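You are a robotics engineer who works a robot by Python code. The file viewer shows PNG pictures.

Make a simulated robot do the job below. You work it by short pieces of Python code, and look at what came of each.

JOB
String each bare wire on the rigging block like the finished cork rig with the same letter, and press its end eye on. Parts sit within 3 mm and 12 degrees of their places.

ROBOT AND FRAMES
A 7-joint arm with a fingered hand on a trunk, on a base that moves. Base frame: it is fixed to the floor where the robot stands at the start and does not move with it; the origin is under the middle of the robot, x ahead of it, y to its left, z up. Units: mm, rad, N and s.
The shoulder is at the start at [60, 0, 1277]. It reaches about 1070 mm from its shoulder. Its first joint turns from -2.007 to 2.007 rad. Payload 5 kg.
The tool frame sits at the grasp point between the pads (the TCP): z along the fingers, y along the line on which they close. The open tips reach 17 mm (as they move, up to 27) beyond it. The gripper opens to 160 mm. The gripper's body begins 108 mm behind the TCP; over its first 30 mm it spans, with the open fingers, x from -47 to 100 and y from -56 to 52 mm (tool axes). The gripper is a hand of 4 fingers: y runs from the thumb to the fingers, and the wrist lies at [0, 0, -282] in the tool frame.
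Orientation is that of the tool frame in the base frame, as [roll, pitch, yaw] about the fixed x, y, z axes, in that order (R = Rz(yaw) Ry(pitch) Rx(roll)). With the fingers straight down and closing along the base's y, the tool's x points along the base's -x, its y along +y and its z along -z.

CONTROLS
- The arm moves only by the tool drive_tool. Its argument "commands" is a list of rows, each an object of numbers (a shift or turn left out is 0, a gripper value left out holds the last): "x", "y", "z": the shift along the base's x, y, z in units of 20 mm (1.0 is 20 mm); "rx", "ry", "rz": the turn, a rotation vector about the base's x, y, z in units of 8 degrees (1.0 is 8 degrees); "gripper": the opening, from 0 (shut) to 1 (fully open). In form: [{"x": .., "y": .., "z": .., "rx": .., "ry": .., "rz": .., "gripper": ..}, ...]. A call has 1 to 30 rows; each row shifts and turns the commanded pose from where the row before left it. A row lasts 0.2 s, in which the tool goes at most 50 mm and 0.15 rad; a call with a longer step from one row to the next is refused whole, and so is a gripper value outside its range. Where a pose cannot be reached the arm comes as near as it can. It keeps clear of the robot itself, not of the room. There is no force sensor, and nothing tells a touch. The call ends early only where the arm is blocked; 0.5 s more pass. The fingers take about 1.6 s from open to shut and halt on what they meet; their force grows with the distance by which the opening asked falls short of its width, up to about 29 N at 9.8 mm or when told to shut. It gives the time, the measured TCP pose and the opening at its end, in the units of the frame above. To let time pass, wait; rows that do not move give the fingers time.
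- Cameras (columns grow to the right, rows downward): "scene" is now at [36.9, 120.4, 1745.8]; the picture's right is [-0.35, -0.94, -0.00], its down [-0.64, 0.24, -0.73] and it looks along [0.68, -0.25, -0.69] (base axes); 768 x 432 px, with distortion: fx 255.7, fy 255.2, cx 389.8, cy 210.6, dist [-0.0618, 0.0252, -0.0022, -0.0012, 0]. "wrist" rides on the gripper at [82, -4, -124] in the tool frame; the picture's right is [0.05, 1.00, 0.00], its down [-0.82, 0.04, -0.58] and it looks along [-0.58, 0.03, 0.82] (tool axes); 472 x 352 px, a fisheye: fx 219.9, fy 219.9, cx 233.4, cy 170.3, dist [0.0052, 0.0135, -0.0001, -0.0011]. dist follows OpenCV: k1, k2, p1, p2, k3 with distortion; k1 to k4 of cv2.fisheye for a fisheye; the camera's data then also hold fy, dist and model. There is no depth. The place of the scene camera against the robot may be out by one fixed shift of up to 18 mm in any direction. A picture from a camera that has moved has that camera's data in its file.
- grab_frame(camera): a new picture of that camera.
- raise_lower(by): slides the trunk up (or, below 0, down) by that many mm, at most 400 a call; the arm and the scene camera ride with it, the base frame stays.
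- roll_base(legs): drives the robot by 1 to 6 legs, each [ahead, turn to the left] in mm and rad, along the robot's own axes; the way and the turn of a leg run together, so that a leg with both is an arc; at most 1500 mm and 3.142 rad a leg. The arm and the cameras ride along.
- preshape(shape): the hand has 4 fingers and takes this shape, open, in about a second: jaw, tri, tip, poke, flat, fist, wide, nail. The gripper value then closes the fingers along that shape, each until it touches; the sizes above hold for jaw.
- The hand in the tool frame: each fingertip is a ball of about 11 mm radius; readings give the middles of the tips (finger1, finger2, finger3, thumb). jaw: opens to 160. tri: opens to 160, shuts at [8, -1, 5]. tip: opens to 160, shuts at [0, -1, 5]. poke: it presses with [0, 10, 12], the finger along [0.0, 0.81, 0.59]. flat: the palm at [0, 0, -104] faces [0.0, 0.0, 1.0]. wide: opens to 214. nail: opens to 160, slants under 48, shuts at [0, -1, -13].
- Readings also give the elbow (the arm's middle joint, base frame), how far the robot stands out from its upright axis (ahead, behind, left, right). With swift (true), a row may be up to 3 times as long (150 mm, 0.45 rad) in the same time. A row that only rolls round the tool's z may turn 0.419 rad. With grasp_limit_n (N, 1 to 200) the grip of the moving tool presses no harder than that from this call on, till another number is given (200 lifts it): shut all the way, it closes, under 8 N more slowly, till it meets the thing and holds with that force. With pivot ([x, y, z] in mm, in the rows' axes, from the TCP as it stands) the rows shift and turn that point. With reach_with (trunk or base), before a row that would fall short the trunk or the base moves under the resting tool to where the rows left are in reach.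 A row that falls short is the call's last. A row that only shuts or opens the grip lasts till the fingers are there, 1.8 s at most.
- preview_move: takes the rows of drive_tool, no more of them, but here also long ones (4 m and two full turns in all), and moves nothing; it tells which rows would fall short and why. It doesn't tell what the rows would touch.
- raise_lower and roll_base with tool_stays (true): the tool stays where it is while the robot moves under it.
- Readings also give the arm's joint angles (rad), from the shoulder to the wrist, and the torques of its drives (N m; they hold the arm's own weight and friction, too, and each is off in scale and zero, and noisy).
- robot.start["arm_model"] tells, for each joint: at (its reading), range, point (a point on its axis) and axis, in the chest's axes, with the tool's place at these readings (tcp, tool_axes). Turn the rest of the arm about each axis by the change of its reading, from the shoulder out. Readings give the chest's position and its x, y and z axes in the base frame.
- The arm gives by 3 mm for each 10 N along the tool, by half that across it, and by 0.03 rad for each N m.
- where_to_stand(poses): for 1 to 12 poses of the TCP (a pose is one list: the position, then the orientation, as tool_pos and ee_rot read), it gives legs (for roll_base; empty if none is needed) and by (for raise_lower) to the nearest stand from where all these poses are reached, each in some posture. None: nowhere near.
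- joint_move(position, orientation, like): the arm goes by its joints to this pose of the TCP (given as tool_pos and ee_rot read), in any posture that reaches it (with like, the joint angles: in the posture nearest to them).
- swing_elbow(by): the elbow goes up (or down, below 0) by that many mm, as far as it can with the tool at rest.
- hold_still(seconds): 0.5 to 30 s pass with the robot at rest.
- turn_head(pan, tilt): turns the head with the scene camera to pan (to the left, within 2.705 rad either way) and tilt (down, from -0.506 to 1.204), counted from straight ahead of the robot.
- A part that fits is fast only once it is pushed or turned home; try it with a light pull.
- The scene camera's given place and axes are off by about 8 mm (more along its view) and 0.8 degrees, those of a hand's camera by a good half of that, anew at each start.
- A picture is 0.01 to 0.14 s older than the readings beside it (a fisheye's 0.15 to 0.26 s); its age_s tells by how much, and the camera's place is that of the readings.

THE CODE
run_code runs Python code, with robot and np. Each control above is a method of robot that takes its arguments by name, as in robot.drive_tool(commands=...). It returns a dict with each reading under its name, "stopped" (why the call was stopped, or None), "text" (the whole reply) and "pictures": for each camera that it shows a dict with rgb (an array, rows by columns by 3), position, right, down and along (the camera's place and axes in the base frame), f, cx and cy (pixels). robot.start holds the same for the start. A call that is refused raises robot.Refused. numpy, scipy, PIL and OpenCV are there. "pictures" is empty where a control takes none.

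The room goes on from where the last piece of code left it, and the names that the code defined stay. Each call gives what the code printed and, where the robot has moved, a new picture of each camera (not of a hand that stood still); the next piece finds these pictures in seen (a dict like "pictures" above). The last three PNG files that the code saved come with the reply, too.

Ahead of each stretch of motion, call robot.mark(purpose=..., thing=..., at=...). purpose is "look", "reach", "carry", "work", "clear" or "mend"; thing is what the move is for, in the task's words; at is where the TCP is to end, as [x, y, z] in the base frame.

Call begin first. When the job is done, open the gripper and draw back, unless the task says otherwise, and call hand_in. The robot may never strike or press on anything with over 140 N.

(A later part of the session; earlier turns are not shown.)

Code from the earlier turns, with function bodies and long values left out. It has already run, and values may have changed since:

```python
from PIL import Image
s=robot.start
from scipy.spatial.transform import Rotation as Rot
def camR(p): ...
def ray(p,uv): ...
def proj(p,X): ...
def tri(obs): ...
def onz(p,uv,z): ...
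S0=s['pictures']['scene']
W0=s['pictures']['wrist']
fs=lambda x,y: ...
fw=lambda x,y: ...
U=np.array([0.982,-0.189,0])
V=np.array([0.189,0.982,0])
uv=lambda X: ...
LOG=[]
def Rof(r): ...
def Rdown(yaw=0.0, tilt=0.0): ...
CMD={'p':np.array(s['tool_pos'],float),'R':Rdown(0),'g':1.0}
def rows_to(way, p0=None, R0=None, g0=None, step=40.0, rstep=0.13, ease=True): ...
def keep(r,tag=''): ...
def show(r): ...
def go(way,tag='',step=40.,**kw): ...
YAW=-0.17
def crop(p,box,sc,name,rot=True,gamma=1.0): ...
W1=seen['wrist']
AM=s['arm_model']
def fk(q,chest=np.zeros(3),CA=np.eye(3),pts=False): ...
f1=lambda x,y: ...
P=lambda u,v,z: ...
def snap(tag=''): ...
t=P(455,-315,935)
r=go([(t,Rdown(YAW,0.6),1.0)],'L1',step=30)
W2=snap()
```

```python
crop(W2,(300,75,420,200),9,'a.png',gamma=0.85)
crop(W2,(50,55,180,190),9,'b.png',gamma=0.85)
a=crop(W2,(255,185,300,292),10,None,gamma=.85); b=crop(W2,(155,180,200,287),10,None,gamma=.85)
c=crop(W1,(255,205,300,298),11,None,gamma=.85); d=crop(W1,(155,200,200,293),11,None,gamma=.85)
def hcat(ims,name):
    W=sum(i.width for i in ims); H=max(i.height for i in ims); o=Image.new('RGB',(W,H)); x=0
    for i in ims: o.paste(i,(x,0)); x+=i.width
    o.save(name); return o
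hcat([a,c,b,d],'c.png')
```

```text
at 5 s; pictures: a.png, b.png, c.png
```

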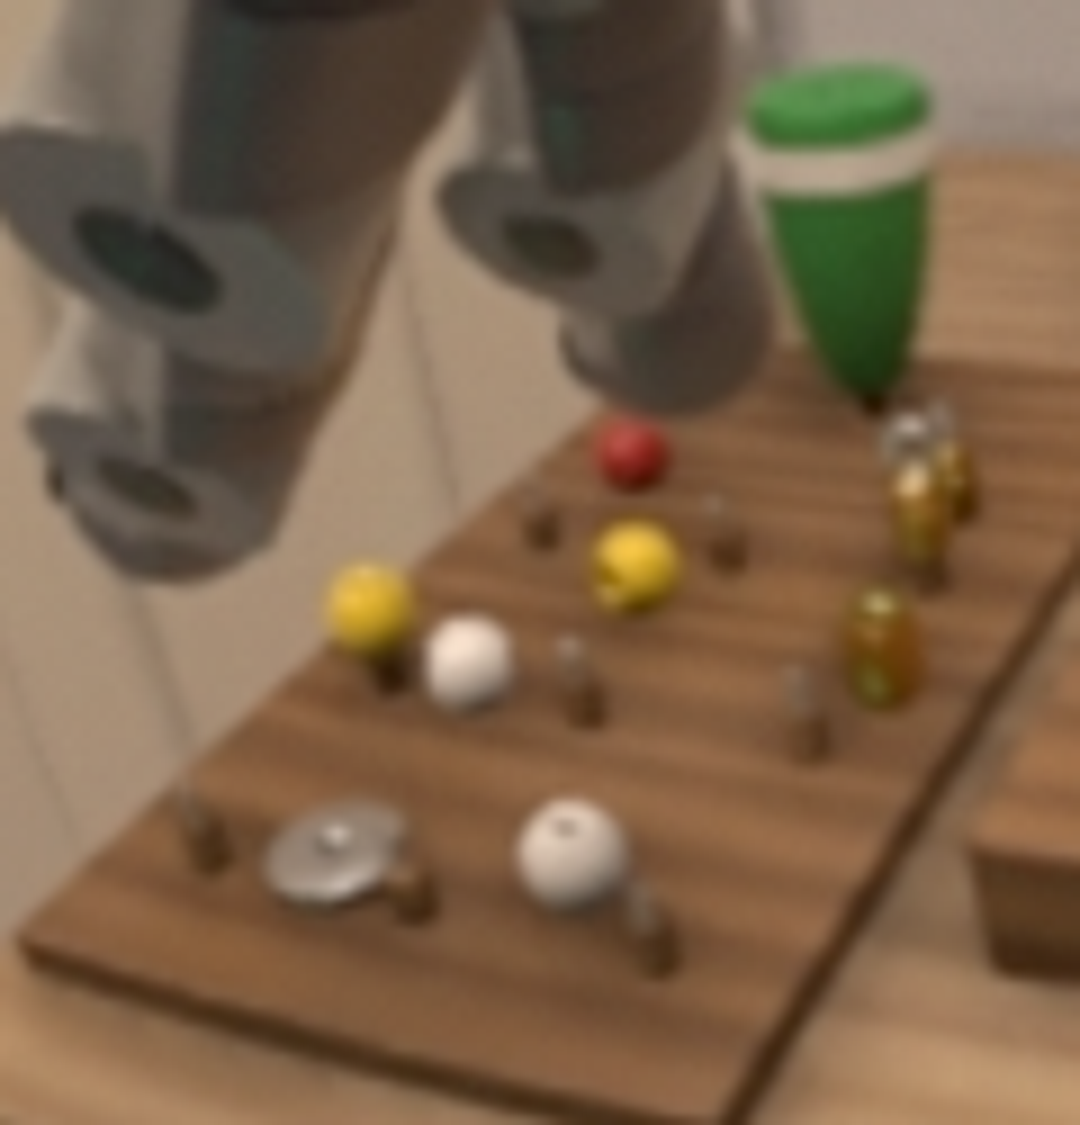

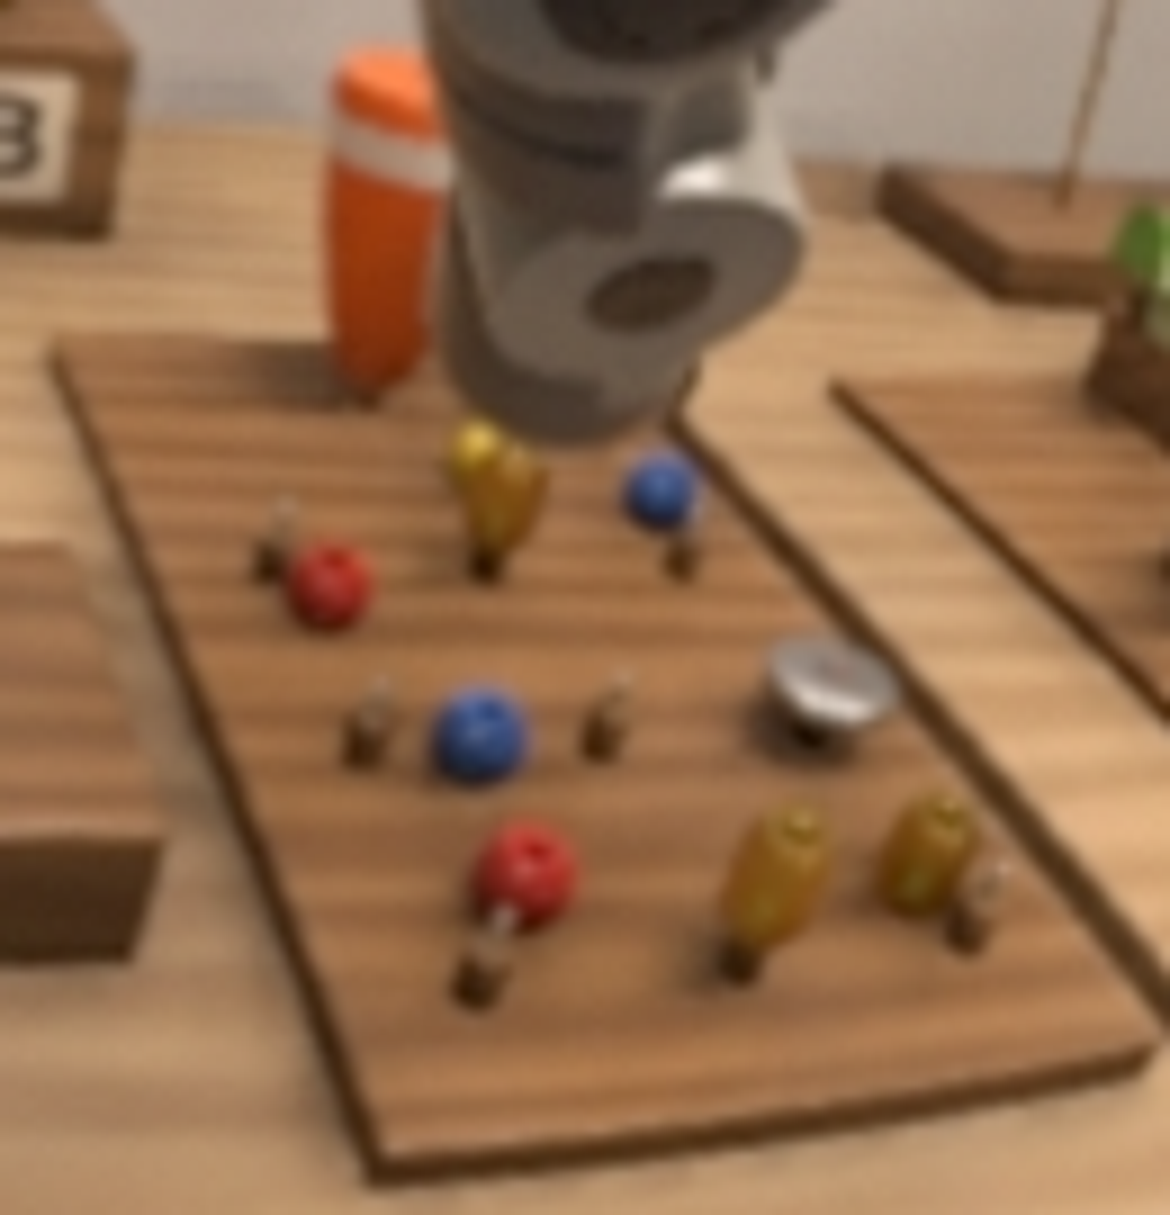

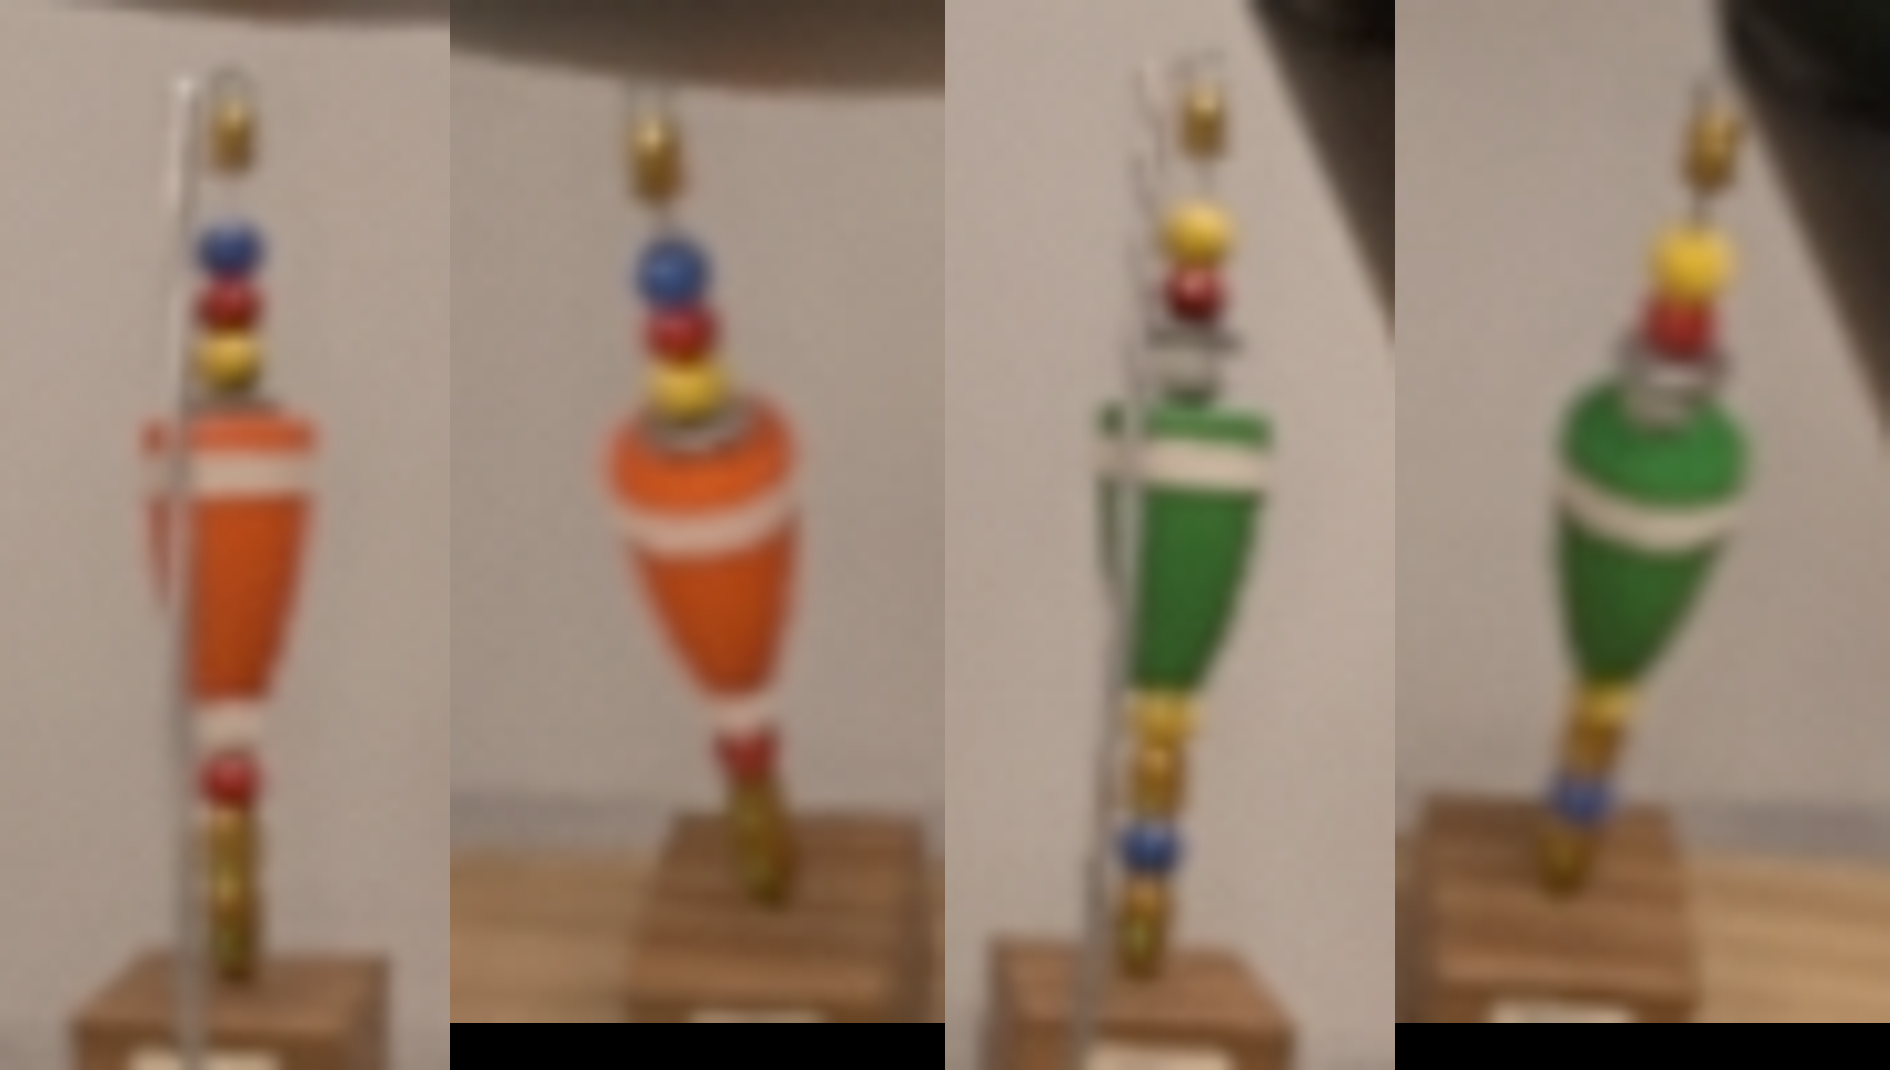

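```python
np.set_printoptions(precision=3,suppress=True,linewidth=160)
for rd,p in [(s,W0),(LOG[0],W1),(LOG[1],W2)]:
    R=Rof(rd); print(R.T@(p['position']-rd['tool_pos']), Rot.from_matrix(R.T@camR(p)).as_rotvec(), rd['chest position'], fk(rd['joint angles'],np.array(rd['chest position']))[0]-rd['tool_pos'])
for i in range(3):
    r=robot.grab_frame(camera='wrist'); p=r['pictures']['wrist']
    print(r.get('tool_pos'),p['position'],p['along'],p['age_s'],np.abs(p['rgb'].astype(float)-W2['rgb']).mean())
print(r['text'])
crop(W1,(280,75,352,195),10,'a.png',gamma=0.85)
crop(W1,(118,70,190,190),10,'b.png',gamma=0.85)
```

```text
[  80.48    -4.979 -123.084] [-0.49  -0.466  1.467] [-0.8, -1.0, 1277.4] [-0.226 -1.171  0.327]
[  80.963   -4.827 -125.49 ] [-0.493 -0.465  1.47 ] [-1.0, -0.9, 1277.6] [-0.487 -2.679  0.637]
[  81.915   -5.685 -123.469] [-0.491 -0.469  1.468] [-0.9, -1.0, 1277.8] [-1.477 -0.877 -0.592]
None [ 252.6 -377.8  991.9] [ 0.929 -0.129 -0.348] 0.161 8.206190613764766
None [ 252.6 -377.8  991.9] [ 0.929 -0.129 -0.348] 0.161 2.5582346237801747
None [ 252.6 -377.8  991.9] [ 0.929 -0.129 -0.348] 0.161 0.9195135946327684
taken
at 5 s; pictures: a.png, b.png
```

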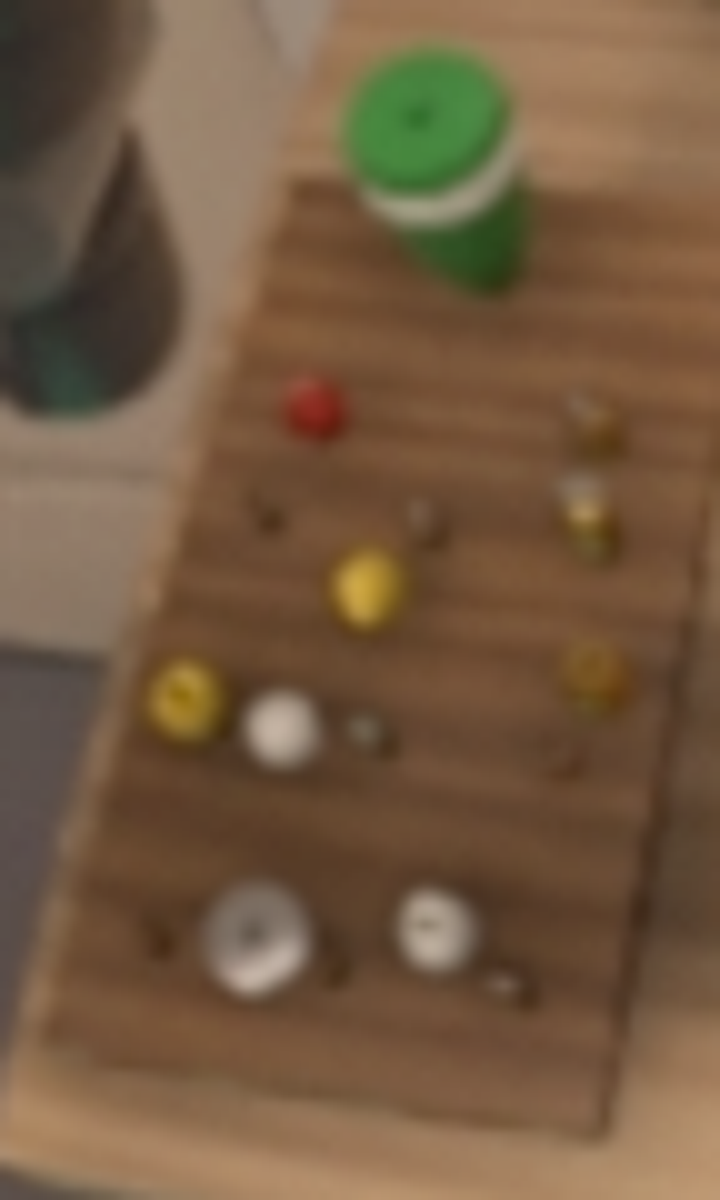

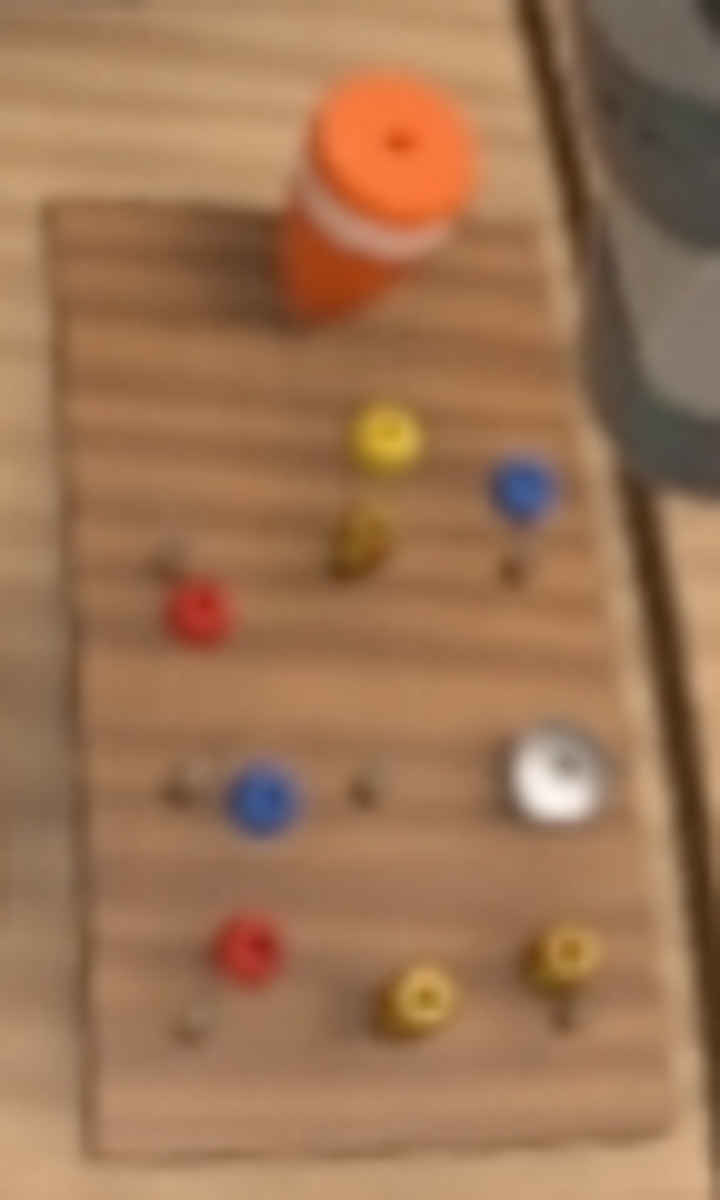

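```python
for rd,p,c in [(s,W0,(np.array(s['tool_pos']),Rdown(0))),(LOG[0],W1,LOG[0]['cmd']),(LOG[1],W2,LOG[1]['cmd'])]:
    pf,Rf=fk(rd['joint angles'],np.array([0,0,1277.4]))
    print('fk',Rf.T@(p['position']-pf), Rot.from_matrix(Rf.T@camR(p)).as_rotvec(),'cmd',c[1].T@(p['position']-c[0]), Rot.from_matrix(c[1].T@camR(p)).as_rotvec())
ims=[robot.grab_frame(camera='wrist')['pictures']['wrist']['rgb'].astype(float) for i in range(6)]
print([round(i.mean(),2) for i in ims])
n=[i/i.mean() for i in ims]
print([round(float(np.std(n[i]-n[0])*100),2) for i in range(6)])
print(ims[0][240:244,230:236,1]); print(ims[1][240:244,230:236,1])
```

```text
fk [  81.177   -5.01  -122.668] [-0.492 -0.466  1.467] cmd [  80.6   -5.1 -123. ] [-0.491 -0.466  1.467]
fk [  81.861   -3.161 -124.997] [-0.493 -0.466  1.469] cmd [  81.809   -2.781 -125.6  ] [-0.487 -0.467  1.463]
fk [  80.687   -5.872 -124.068] [-0.49  -0.467  1.467] cmd [  79.852   -5.527 -123.571] [-0.491 -0.467  1.464]
[np.float64(86.84), np.float64(89.85), np.float64(86.79), np.float64(98.27), np.float64(98.59), np.float64(89.76)]
[0.0, 1.24, 1.23, 1.48, 1.49, 1.24]
[[138. 138. 137. 138. 136. 135.]
 [139. 138. 138. 137. 137. 136.]
 [137. 138. 137. 136. 134. 135.]
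 [139. 138. 137. 136. 134. 135.]]
[[143. 142. 141. 140. 141. 139.]
 [143. 142. 140. 141. 140. 139.]
 [144. 141. 141. 140. 140. 141.]
 [142. 141. 143. 142. 142. 140.]]
at 5 s; pictures: none, as the robot has not moved
```

```python
def mk(box,sc): return lambda x,y:np.array([box[2]-x/sc-.5,box[3]-y/sc-.5])
l1=mk((280,75,352,195),10); r1=mk((118,70,190,190),10); l2=mk((300,75,420,200),9); r2=mk((50,55,180,190),9); g2=mk((60,30,412,310),4)
M={'L_cork':(l1(418,115),l2(828,95)),'L_red':(l1(314,407),l2(631,453)),'L_yel_side':(l1(368,588),l2(636,566)),'L_yel_peg':(l1(186,700),l2(369,607)),
'L_white_side':(l1(283,728),l2(468,662)),'L_white':(l1(436,928),l2(572,853)),'L_disc':(l1(258,938),l2(335,852)),'L_brass':(l1(594,678),l2(882,648)),
'L_eye1':(l1(590,525),l2(918,510)),'L_eye2':(l1(597,428),l2(953,480)),
'Lp1':(l1(267,517),l2(541,530)),'Lp2':(l1(430,530),l2(728,550)),'Lp3':(l1(380,742),l2(586,708)),'Lp4':(l1(565,763),l2(810,742)),'Lp5':(l1(160,942),l2(208,850)),'Lp6':(l1(337,970),l2(413,900)),'Lp7':(l1(520,995),l2(656,952)),
'Lp3top':(l1(360,728),l2(569,645)),
'R_cork':(r1(399,141),r2(412,76)),'R_yel':(r1(387,437),r2(482,458)),'R_blue_b':(r1(523,489),r2(661,491)),'R_brass_b':(r1(366,537),r2(505,500)),'R_red_b':(r1(200,612),r2(331,585)),
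'R_blue_f':(r1(262,800),r2(480,736)),'R_disc':(r1(558,775),r2(830,683)),'R_red_f':(r1(249,949),r2(527,874)),'R_brass_peg':(r1(420,1000),r2(779,876)),'R_brass_loose':(r1(563,958),r2(929,853)),
'Rp1':(r1(165,568),r2(270,563)),'Rp2':(r1(512,571),r2(681,563)),'Rp3':(r1(181,792),r2(364,748)),'Rp4':(r1(363,792),r2(602,740)),'Rp5':(r1(189,1031),r2(478,986)),'Rp6':(r1(562,1017),r2(968,932)),
'LbFL':(l1(45,1040),l2(20,938)),'LbFR':(l1(605,1130),g2(288,940)),'RbFL':(r1(93,1152),r2(378,1160)),'RbFR':(r1(672,1128),r2(1147,1043)),'RbBL':(r1(52,203),r2(58,337)),
'wA_base':(f1(497,908),g2(538,750)),'wB_base':(f1(760,925),g2(870,768)),'wA_top':(f1(421,630),g2(522,102)),'wB_top':(f1(833,656),g2(930,117))}
MAP={}
for k,(a,b) in M.items():
    X,e=tri([(W1,a),(W2,b)]); MAP[k]=X; print(f'{k:14s}',X.round(1),uv(X).round(1),e)
```

```text
L_cork         [ 606.5 -265.5  895.4] [ 645.7 -146.1  895.4] [0.01, 0.03]
L_red          [ 575.8 -226.6  835.9] [ 608.3 -113.7  835.9] [0.06, 0.06]
L_yel_side     [ 528.7 -244.6  837.9] [ 565.5 -140.3  837.9] [0.38, 0.51]
L_yel_peg      [ 502.3 -207.7  844.1] [ 532.5 -109.1  844.1] [0.24, 0.33]
L_white_side   [ 497.6 -227.1  837.7] [ 531.6 -129.   837.7] [0.04, 0.06]
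L_white        [ 453.9 -261.4  835.7] [ 495.2 -170.9  835.7] [0.09, 0.14]
L_disc         [ 454.1 -222.7  832.9] [ 488.  -132.8  832.9] [0.04, 0.06]
L_brass        [ 504.5 -294.2  837.8] [ 551.  -193.6  837.8] [0.31, 0.44]
L_eye1         [ 535.6 -294.3  845.1] [ 581.6 -187.8  845.1] [0.2, 0.26]
L_eye2         [ 564.1 -293.2  836.3] [ 609.3 -181.3  836.3] [0.22, 0.27]
Lp1            [ 550.5 -217.   832.7] [ 581.6 -109.1  832.7] [0.14, 0.17]
Lp2            [ 544.4 -255.7  832.6] [ 582.9 -148.3  832.6] [0.27, 0.35]
Lp3            [ 496.4 -246.5  830.9] [ 534.1 -148.3  830.9] [0.16, 0.22]
Lp4            [ 489.2 -286.1  830.9] [ 534.5 -188.4  830.9] [0.02, 0.03]
Lp5            [ 454.2 -199.9  831.2] [ 483.8 -110.5  831.2] [0.12, 0.2]
Lp6            [ 447.2 -238.9  831.3] [ 484.3 -150.   831.3] [0.24, 0.4]
Lp7            [ 441.1 -276.9  830.3] [ 485.5 -188.5  830.3] [0.03, 0.07]
Lp3top         [ 494.4 -246.9  843.3] [ 532.2 -149.   843.3] [0.38, 0.55]
R_cork         [ 550.9 -586.   896.3] [ 651.7 -471.3  896.3] [0.88, 1.08]
R_yel          [ 514.7 -592.4  836. ] [ 617.4 -484.5  836. ] [0.48, 0.65]
R_blue_b       [ 497.1 -621.3  836. ] [ 605.5 -516.1  836. ] [0.13, 0.18]
R_brass_b      [ 488.5 -577.4  843.2] [ 588.8 -474.6  843.2] [0.14, 0.21]
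R_red_b        [ 480.4 -540.   835.9] [ 573.8 -439.5  835.9] [0.07, 0.11]
R_blue_f       [ 438.6 -542.8  835.7] [ 533.3 -450.1  835.7] [0.04, 0.06]
R_disc         [ 431.1 -605.5  839.7] [ 537.8 -513.1  839.7] [0.16, 0.25]
R_red_f        [ 409.2 -532.6  835.8] [ 502.5 -445.7  835.8] [0.06, 0.11]
R_brass_peg    [ 391.6 -561.1  842.7] [ 490.6 -476.9  842.7] [0.33, 0.56]
R_brass_loose  [ 394.6 -596.6  836. ] [ 500.3 -511.3  836. ] [0.27, 0.42]
Rp1            [ 492.6 -535.9  833.1] [ 585.  -433.1  833.1] [0.17, 0.27]
Rp2            [ 480.2 -614.6  831.5] [ 587.7 -512.7  831.5] [0.08, 0.12]
Rp3            [ 444.4 -527.7  831.9] [ 536.1 -434.2  831.9] [0.18, 0.3]
Rp4            [ 437.6 -566.   831.8] [ 536.7 -473.1  831.8] [0.05, 0.06]
Rp5            [ 396.4 -518.9  830.9] [ 487.4 -434.6  830.9] [0.04, 0.06]
Rp6            [ 383.2 -596.   831.1] [ 488.9 -512.8  831.1] [0.15, 0.21]
LbFL           [ 435.1 -173.3  826.6] [460.  -87.9 826.6] [0.13, 0.19]
LbFR           [ 414.2 -292.5  826.9] [ 462.  -208.9  826.9] [0.06, 0.14]
RbFL           [ 377.7 -496.9  825.2] [ 464.8 -416.6  825.2] [0.21, 0.41]
RbFR           [ 357.1 -615.4  825.9] [ 467.  -536.9  825.9] [0.5, 0.8]
RbBL           [ 587.6 -535.4  829.3] [ 678.2 -414.7  829.3] [0.16, 0.18]
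wA_base        [ 476.2 -358.   847.2] [ 535.3 -261.6  847.2] [0.04, 0.04]
wB_base        [ 458.  -455.2  847.9] [ 535.8 -360.5  847.9] [0.08, 0.15]
wA_top         [ 474.9 -358.  1027.4] [ 534.  -261.8 1027.4] [0.12, 0.13]
wB_top         [ 457.1 -454.2 1026.2] [ 534.8 -359.6 1026.2] [0.54, 0.65]
at 5 s; pictures: none, as the robot has not moved
```

```python
TY=-0.18  # table yaw
def Rt(deg,tilt=0.): return Rdown(TY+np.radians(deg),np.radians(tilt))
t=P(465,-470,1000)
robot.mark(purpose='reach',thing='brass weight on its peg',at=list(t))
way=[(P(445,-390,985),Rt(25,15),0.6),(t,Rt(75),0.25)]
print(robot.preview_move(commands=rows_to(way)[0])['text'])
r=go(way,'R_hi'); print(r['fingertips'],r['joint angles'])
W3=snap()
r=robot.roll_base(legs=[[120,-0.5]],tool_stays=True); print(r['text']); keep(r,'rolled')
W4=snap()
crop(W4,(0,0,472,352),3,'a.png')
```

```text
every row is in reach
fingertips at the last pose, as now bent (base frame): [[245.0, -525.0, 1011.0], [287.0, -511.0, 993.0], [271.0, -471.0, 1011.0], [452.0, -590.0, 995.0]]
t 8.3 pos [369.0, -550.8, 999.7] cmd [ 367.783 -549.4   1000.   ] rot [3.14, 0.005, -2.008] gap 41.0 stopped None pics []
log 2
[[30.0, 123.3, -14.2], [0.0, 29.8, 6.3], [-29.8, 122.0, -13.2], [-0.1, -32.8, 3.8]] [0.524, 1.026, -0.862, 1.47, 0.51, 1.232, 1.655]
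time: 13.2
tool_pos: [365.6, -547.6, 998.8]
ee_rot: [3.137, 0.003, -2.015]
finger_gap: 40.9
shape: tip
fingertips: [[29.9, 125.4, -15.9], [-0.6, 30.1, 5.8], [-29.7, 124.4, -13.7], [-0.1, -32.8, 3.8]]
joint angles: [0.07, 0.805, -0.798, 1.852, 0.513, 0.97, 1.56]
joint torques: [0.29, -29.3, -7.33, -6.26, 0.25, -0.14, 0.01]
elbow: [399.9, -241.3, 1524.7]
trunk travel left (down, up): [-886.0, 104.0]
robot x, y, heading: [110.8, -30.3, -0.491]
stands out: [557.0, 302.0, 345.0, 443.0]
chest position: [113.1, -30.2, 1278.2]
chest axes: [[0.8785, -0.4778, -0.0001], [0.4778, 0.8785, 0.0001], [0.0001, -0.0002, 1.0]]
head pan, tilt: [-0.356, 0.756]
at 13 s; pictures: scene, wrist, a.png
```

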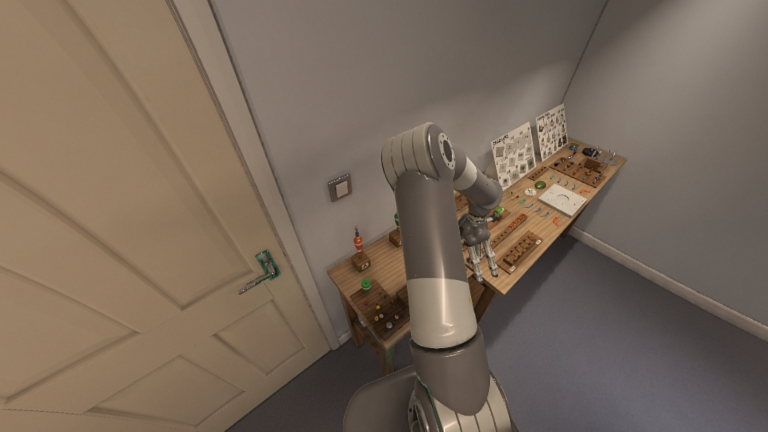

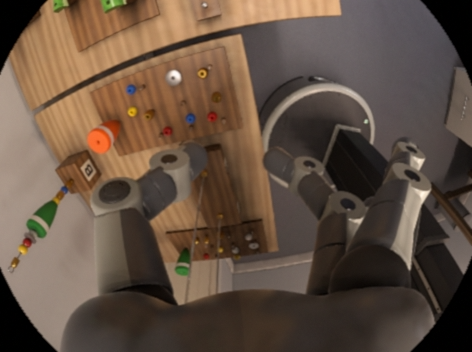

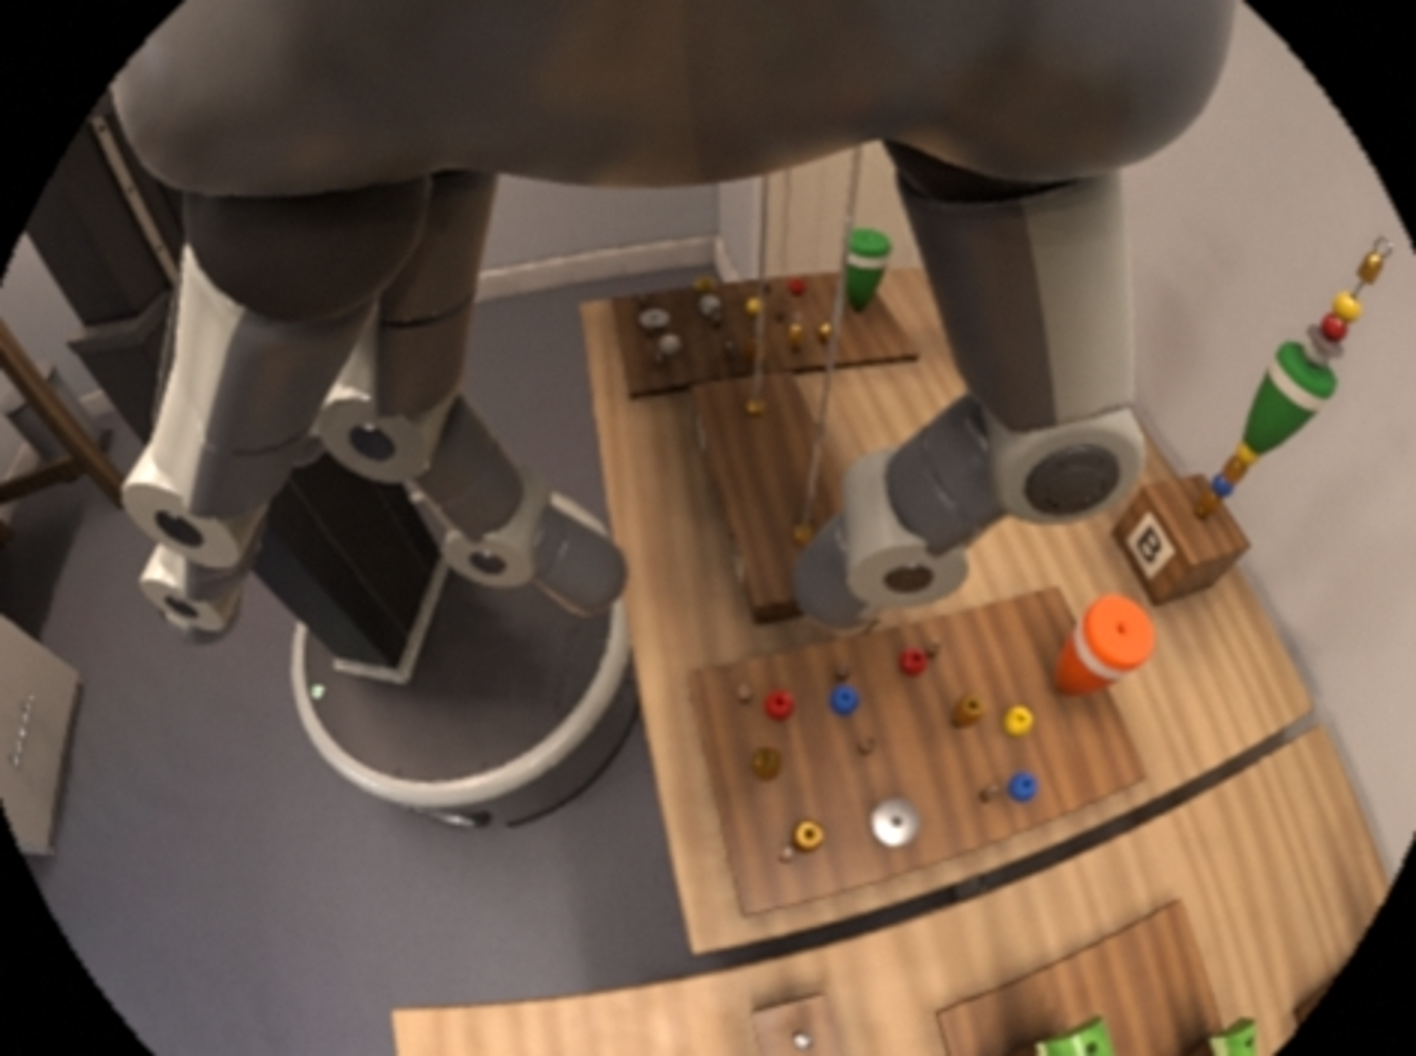

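```python
from scipy import ndimage as ndi
from scipy.optimize import least_squares
from PIL import ImageDraw
def snap(tag='',n=4):
    ps=[robot.grab_frame(camera='wrist')['pictures']['wrist'] for i in range(n)]
    p=dict(ps[-1]); a=[q['rgb'].astype(float) for q in ps]; m=np.mean([x.mean() for x in a])
    p['img']=np.mean([x*m/x.mean() for x in a],0); p['rgb']=np.clip(p['img']+.5,0,255).astype(np.uint8)
    p['cmd']=(CMD['p'].copy(),CMD['R'].copy()); p['read']=LOG[-1]; p['tag']=tag or LOG[-1]['tag']
    return p
def imgof(p): return p['img'] if 'img' in p else p['rgb'].astype(float)
def withpose(p,pos,R):
    q=dict(p); q['position']=np.array(pos); q['right'],q['down'],q['along']=R[:,0],R[:,1],R[:,2]; return q
def sample(p,uv,order=3):
    if 'spl' not in p: p['spl']=[ndi.spline_filter(imgof(p)[...,c],3) for c in range(3)]
    uv=np.asarray(uv); return np.stack([ndi.map_coordinates(p['spl'][c],[uv[...,1],uv[...,0]],order=3,prefilter=False,mode='nearest') for c in range(3)],-1)
def basis(p,X,up=(0,0,1)):
    d=X-p['position']; D=np.linalg.norm(d); d=d/D
    up=np.array(up,float); e2=up-d*(up@d)
    if np.linalg.norm(e2)<0.05: e2=p['down']-d*(p['down']@d)
    e2/=np.linalg.norm(e2); e1=np.cross(d,e2); return d,D,e1,e2
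def patch(p,X,half=15,N=450,gain=1.0,up=(0,0,1)):
    # upright rectified view centred on X, +-half mm
    X=np.array(X,float); d,D,e1,e2=basis(p,X,up)
    g=(np.arange(N)+.5)/N*2*half-half
    Q=X+g[None,:,None]*e1-g[:,None,None]*e2
    a=sample(p,proj(p,Q.reshape(-1,3))).reshape(N,N,3)
    im=Image.fromarray(np.clip(a*gain,0,255).astype(np.uint8))
    def topx(Y):
        Y=np.array(Y,float).reshape(-1,3)-p['position']; Y=Y*(D/(Y@d))[:,None]
        return np.stack([(Y@e1+half)/(2*half)*N,(half-Y@e2)/(2*half)*N],1)
    def touv(x,y): return proj(p,X+(x/N*2*half-half)*e1+(half-y/N*2*half)*e2)
    return im,topx,touv
def fit_ball(p,X,r=7.,mask=None,iters=4,ret=False):
    X=np.array(X,float); ang=np.linspace(0,2*np.pi,72,endpoint=False)
    if mask is not None: ang=ang[mask(ang)]
    for it in range(iters):
        d,D,e1,e2=basis(p,X); px=D/220.
        w=max(2.2*px,1.6)*(1.6 if it==0 else 1)
        t=np.linspace(-w,w,33); dirs=np.cos(ang)[:,None]*e1+np.sin(ang)[:,None]*e2
        Q=X+dirs[:,None,:]*(r+t)[None,:,None]
        c=sample(p,proj(p,Q.reshape(-1,3))).reshape(len(ang),len(t),3)
        dc=c[:,-4:].mean(1)-c[:,:4].mean(1); con=np.linalg.norm(dc,axis=1)
        f=((c-c[:,:4].mean(1)[:,None])*dc[:,None]).sum(-1)/con[:,None]**2
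        g=np.clip(np.gradient(f,axis=1),0,None)**2
        e=(g*t).sum(1)/g.sum(1)
        A=np.c_[np.cos(ang),np.sin(ang),np.ones(len(ang))]; W=np.minimum(con,50)/50
        w0=W.copy()
        for k in range(6):
            x=np.linalg.lstsq(A*W[:,None],e*W,rcond=None)[0]; res=e-A@x
            W=w0/np.sqrt(1+(res/(0.25*px))**2)
        X=X+x[0]*e1+x[1]*e2; r=r+x[2]
    return proj(p,X),r/D,float(np.median(np.abs(res))/px)
def grid(ims,ncol,name):
    w=max(i.width for i in ims); h=max(i.height for i in ims); nr=-(-len(ims)//ncol)
    o=Image.new('RGB',(w*ncol,h*nr))
    for k,i in enumerate(ims): o.paste(i,((k%ncol)*w,(k//ncol)*h))
    o.save(name)
W3['cmd']=LOG[2]['cmd'][:2]; W2['cmd']=LOG[1]['cmd'][:2]; W1['cmd']=LOG[0]['cmd'][:2]; W0['cmd']=(np.array([-24.1,-463.9,1202.2]),Rdown(0))
W4=snap()
BEADS=['R_yel','R_blue_b','R_red_b','R_blue_f','R_red_f','L_red','L_yel_side','L_yel_peg','L_white_side','L_white']
ims=[]
for p in (W1,W2,W3,W4):
    for k in BEADS:
        im,_,_=patch(p,MAP[k],20,150,1.2); ims.append(im)
grid(ims,10,'a.png')
```

```text
at 13 s; pictures: a.png
```

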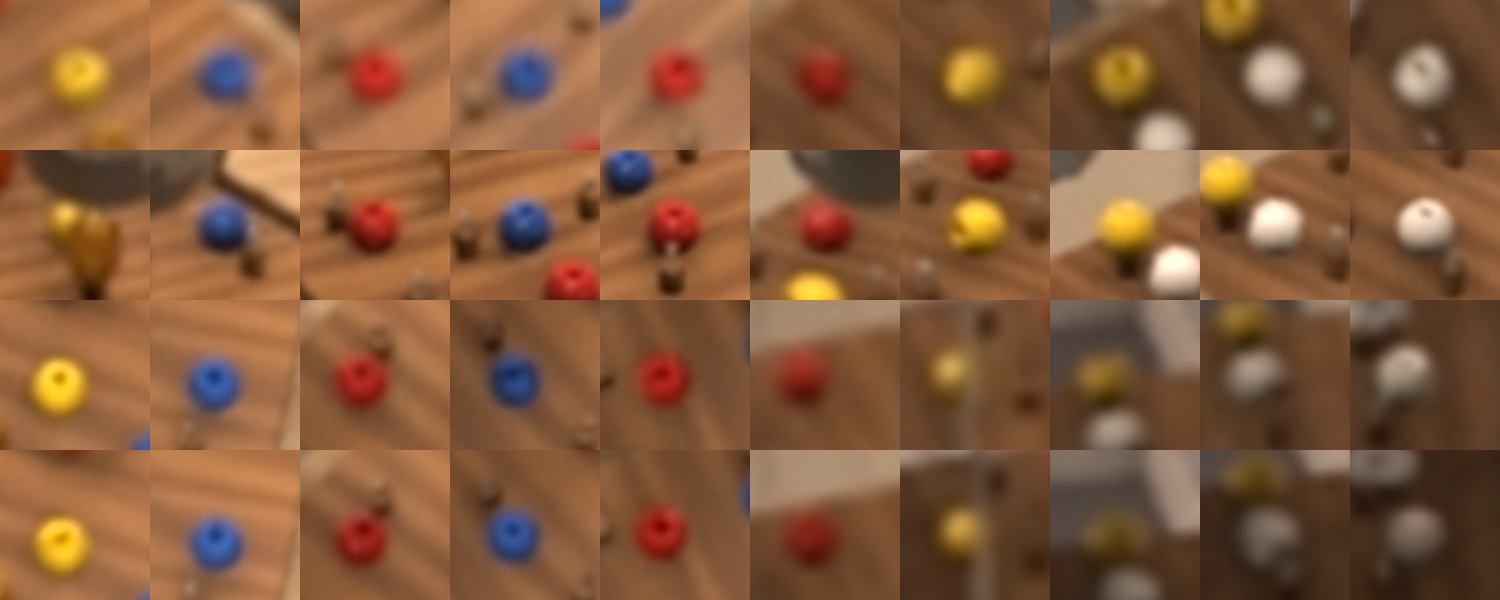

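```python
def est_pose(rd,p=None):
    pf,Rf=fk(rd['joint angles'],np.array(rd['chest position']),np.array(rd['chest axes']).T)
    L=[np.array(rd['tool_pos']),pf]; RR=[Rof(rd),Rf]
    if p is not None:
        Rc=camR(p)@Rot.from_rotvec([-0.4915,-0.4665,1.468]).as_matrix().T
        RR.append(Rc)
    Rm=Rot.from_matrix(np.array(RR)).mean().as_matrix()
    if p is not None: L.append(p['position']-Rm@np.array([81.2,-4.8,-124.0]))
    return np.array(L),Rm
L,Rm=est_pose(LOG[-1],W4); print(L,Rot.from_matrix(Rm@CMD['R'].T).as_rotvec())
CMD['p']=L.mean(0); CMD['R']=Rm; W4['cmd']=(CMD['p'].copy(),CMD['R'].copy())
t=P(488,-474,895)
robot.mark(purpose='reach',thing='brass weight on its peg',at=list(P(488,-474,848)))
r=go([(t,Rt(90),0.2)],'pre1',step=30); W5=snap()
L,Rm=est_pose(LOG[-1],W5); print(L-CMD['p'],Rot.from_matrix(Rm@CMD['R'].T).as_rotvec(),r['fingertips'])
crop(W5,(60,20,360,260),4.5,'a.png')
```

```text
[[ 365.6   -547.6    998.8  ]
 [ 366.47  -550.179  999.86 ]
 [ 365.755 -548.002  997.979]] [ 0.003  0.003 -0.003]
t 14.5 pos [390.1, -557.8, 896.4] cmd [ 389.612 -557.675  895.   ] rot [3.14, 0.004, -1.75] gap 31.8 stopped None pics []
log 4
[[ 0.488 -0.125  1.4  ]
 [ 1.405 -0.883  1.975]
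 [ 1.727  1.511  1.979]] [ 0.005 -0.001  0.002] [[30.2, 122.6, -12.2], [-0.4, 26.0, 5.7], [-29.7, 124.4, -13.7], [-0.8, -28.7, 4.2]]
at 14 s; pictures: scene, wrist, a.png
```

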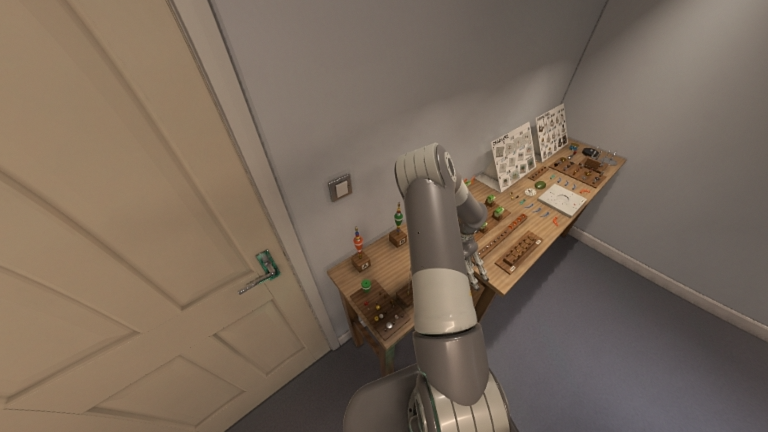

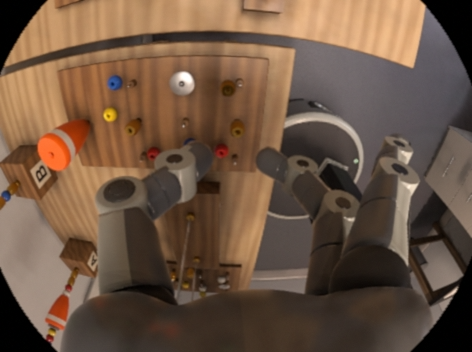

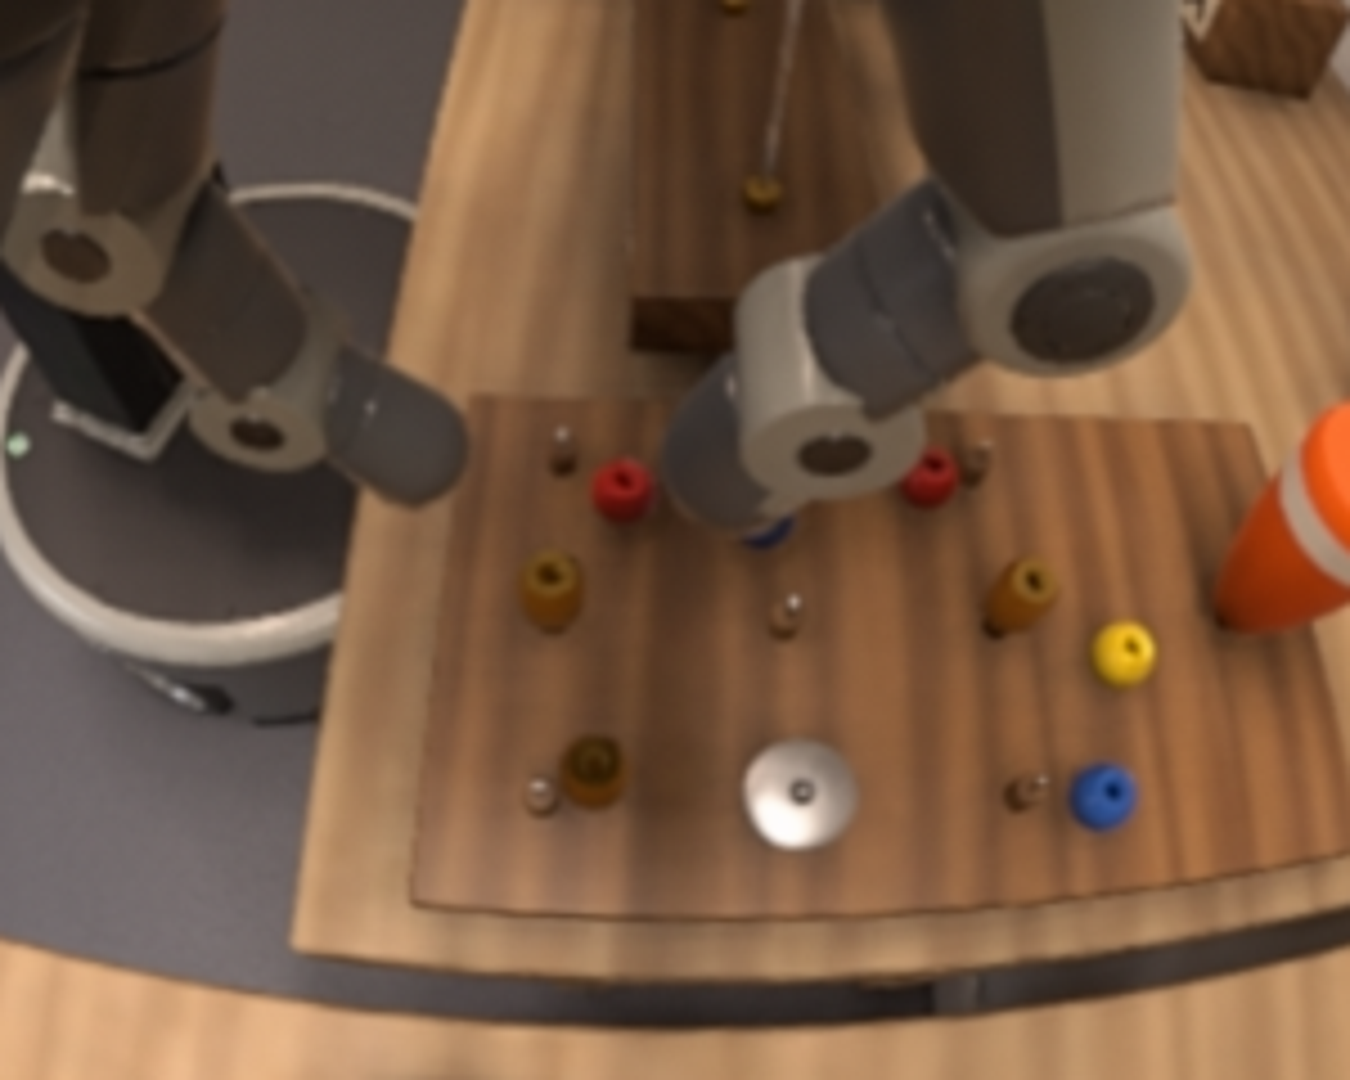

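```python
RC0=Rot.from_rotvec([-0.4915,-0.4665,1.468]).as_matrix(); TC0=np.array([81.3,-4.8,-124.0])
W0['read']={k:s[k] for k in s if k!='pictures'}; W1['read']=LOG[0]; W2['read']=LOG[1]; W3['read']=LOG[2]
VIEWS=[W0,W1,W2,W3,W4,W5]
def prior(p):
    L,Rm=est_pose(p['read'],p.get('raw',p)); return L.mean(0),Rm
for p in VIEWS:
    p['prior']=prior(p); print(p['prior'][0]-p['cmd'][0],Rot.from_matrix(p['prior'][1]@p['cmd'][1].T).as_rotvec())
OBS={}  # (view index, name)->(uv,sigma)
ims=[]
for i,p in enumerate(VIEWS):
    if i==0: continue
    for k in BEADS:
        if (i,k) in [(2,'R_yel'),(3,'L_yel_side'),(4,'L_yel_side'),(5,'R_blue_f'),(5,'R_red_b')] or (i>=3 and k in('L_yel_peg','L_white_side')) or (i==5 and k[0]=='L'): continue
        X=MAP[k].copy()
        if i==5: X=X+np.array([0,0,-6])
        # coarse colour search
        im,topx,touv=patch(p,X,16,64); a=np.array(im).astype(float)+1
        col={'yel':[.5,.42,.08],'blu':[.17,.28,.55],'red':[.72,.15,.13],'whi':[.36,.33,.31]}[k[2:5]]
        sc=ndi.gaussian_filter(np.exp(-np.sum((a/a.sum(-1,keepdims=True)-col)**2,-1)/.08**2),6)
        y,x=np.unravel_index(sc.argmax(),sc.shape); D=np.linalg.norm(X-p['position'])
        X=p['position']+ray(p,touv(x+.5,y+.5))*D
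        u,ar,q=fit_ball(p,X); OBS[i,k]=(u,0.2 if q<.2 else .4)
        Xc=p['position']+ray(p,u)*D; im,topx,_=patch(p,Xc,12,150,1.2); dr=ImageDraw.Draw(im); rr=ar*D/12*75
        dr.ellipse([75-rr,75-rr,75+rr,75+rr],outline='lime'); dr.text((2,2),f'{i} {k} r{ar*D:.2f} q{q:.2f}'); ims.append(im)
grid(ims,10,'a.png')
```

```text
[-0.163 -0.476 -0.531] [-0. -0.  0.]
[-0.785  0.906  0.727] [-0.006  0.002  0.005]
[ 1.039 -0.289  0.661] [-0.002  0.001  0.003]
[ 0.333 -1.843 -0.172] [ 0.004 -0.001  0.004]
[0. 0. 0.] [0. 0. 0.]
[1.206 0.168 1.785] [ 0.005 -0.001  0.002]
at 14 s; pictures: a.png
```

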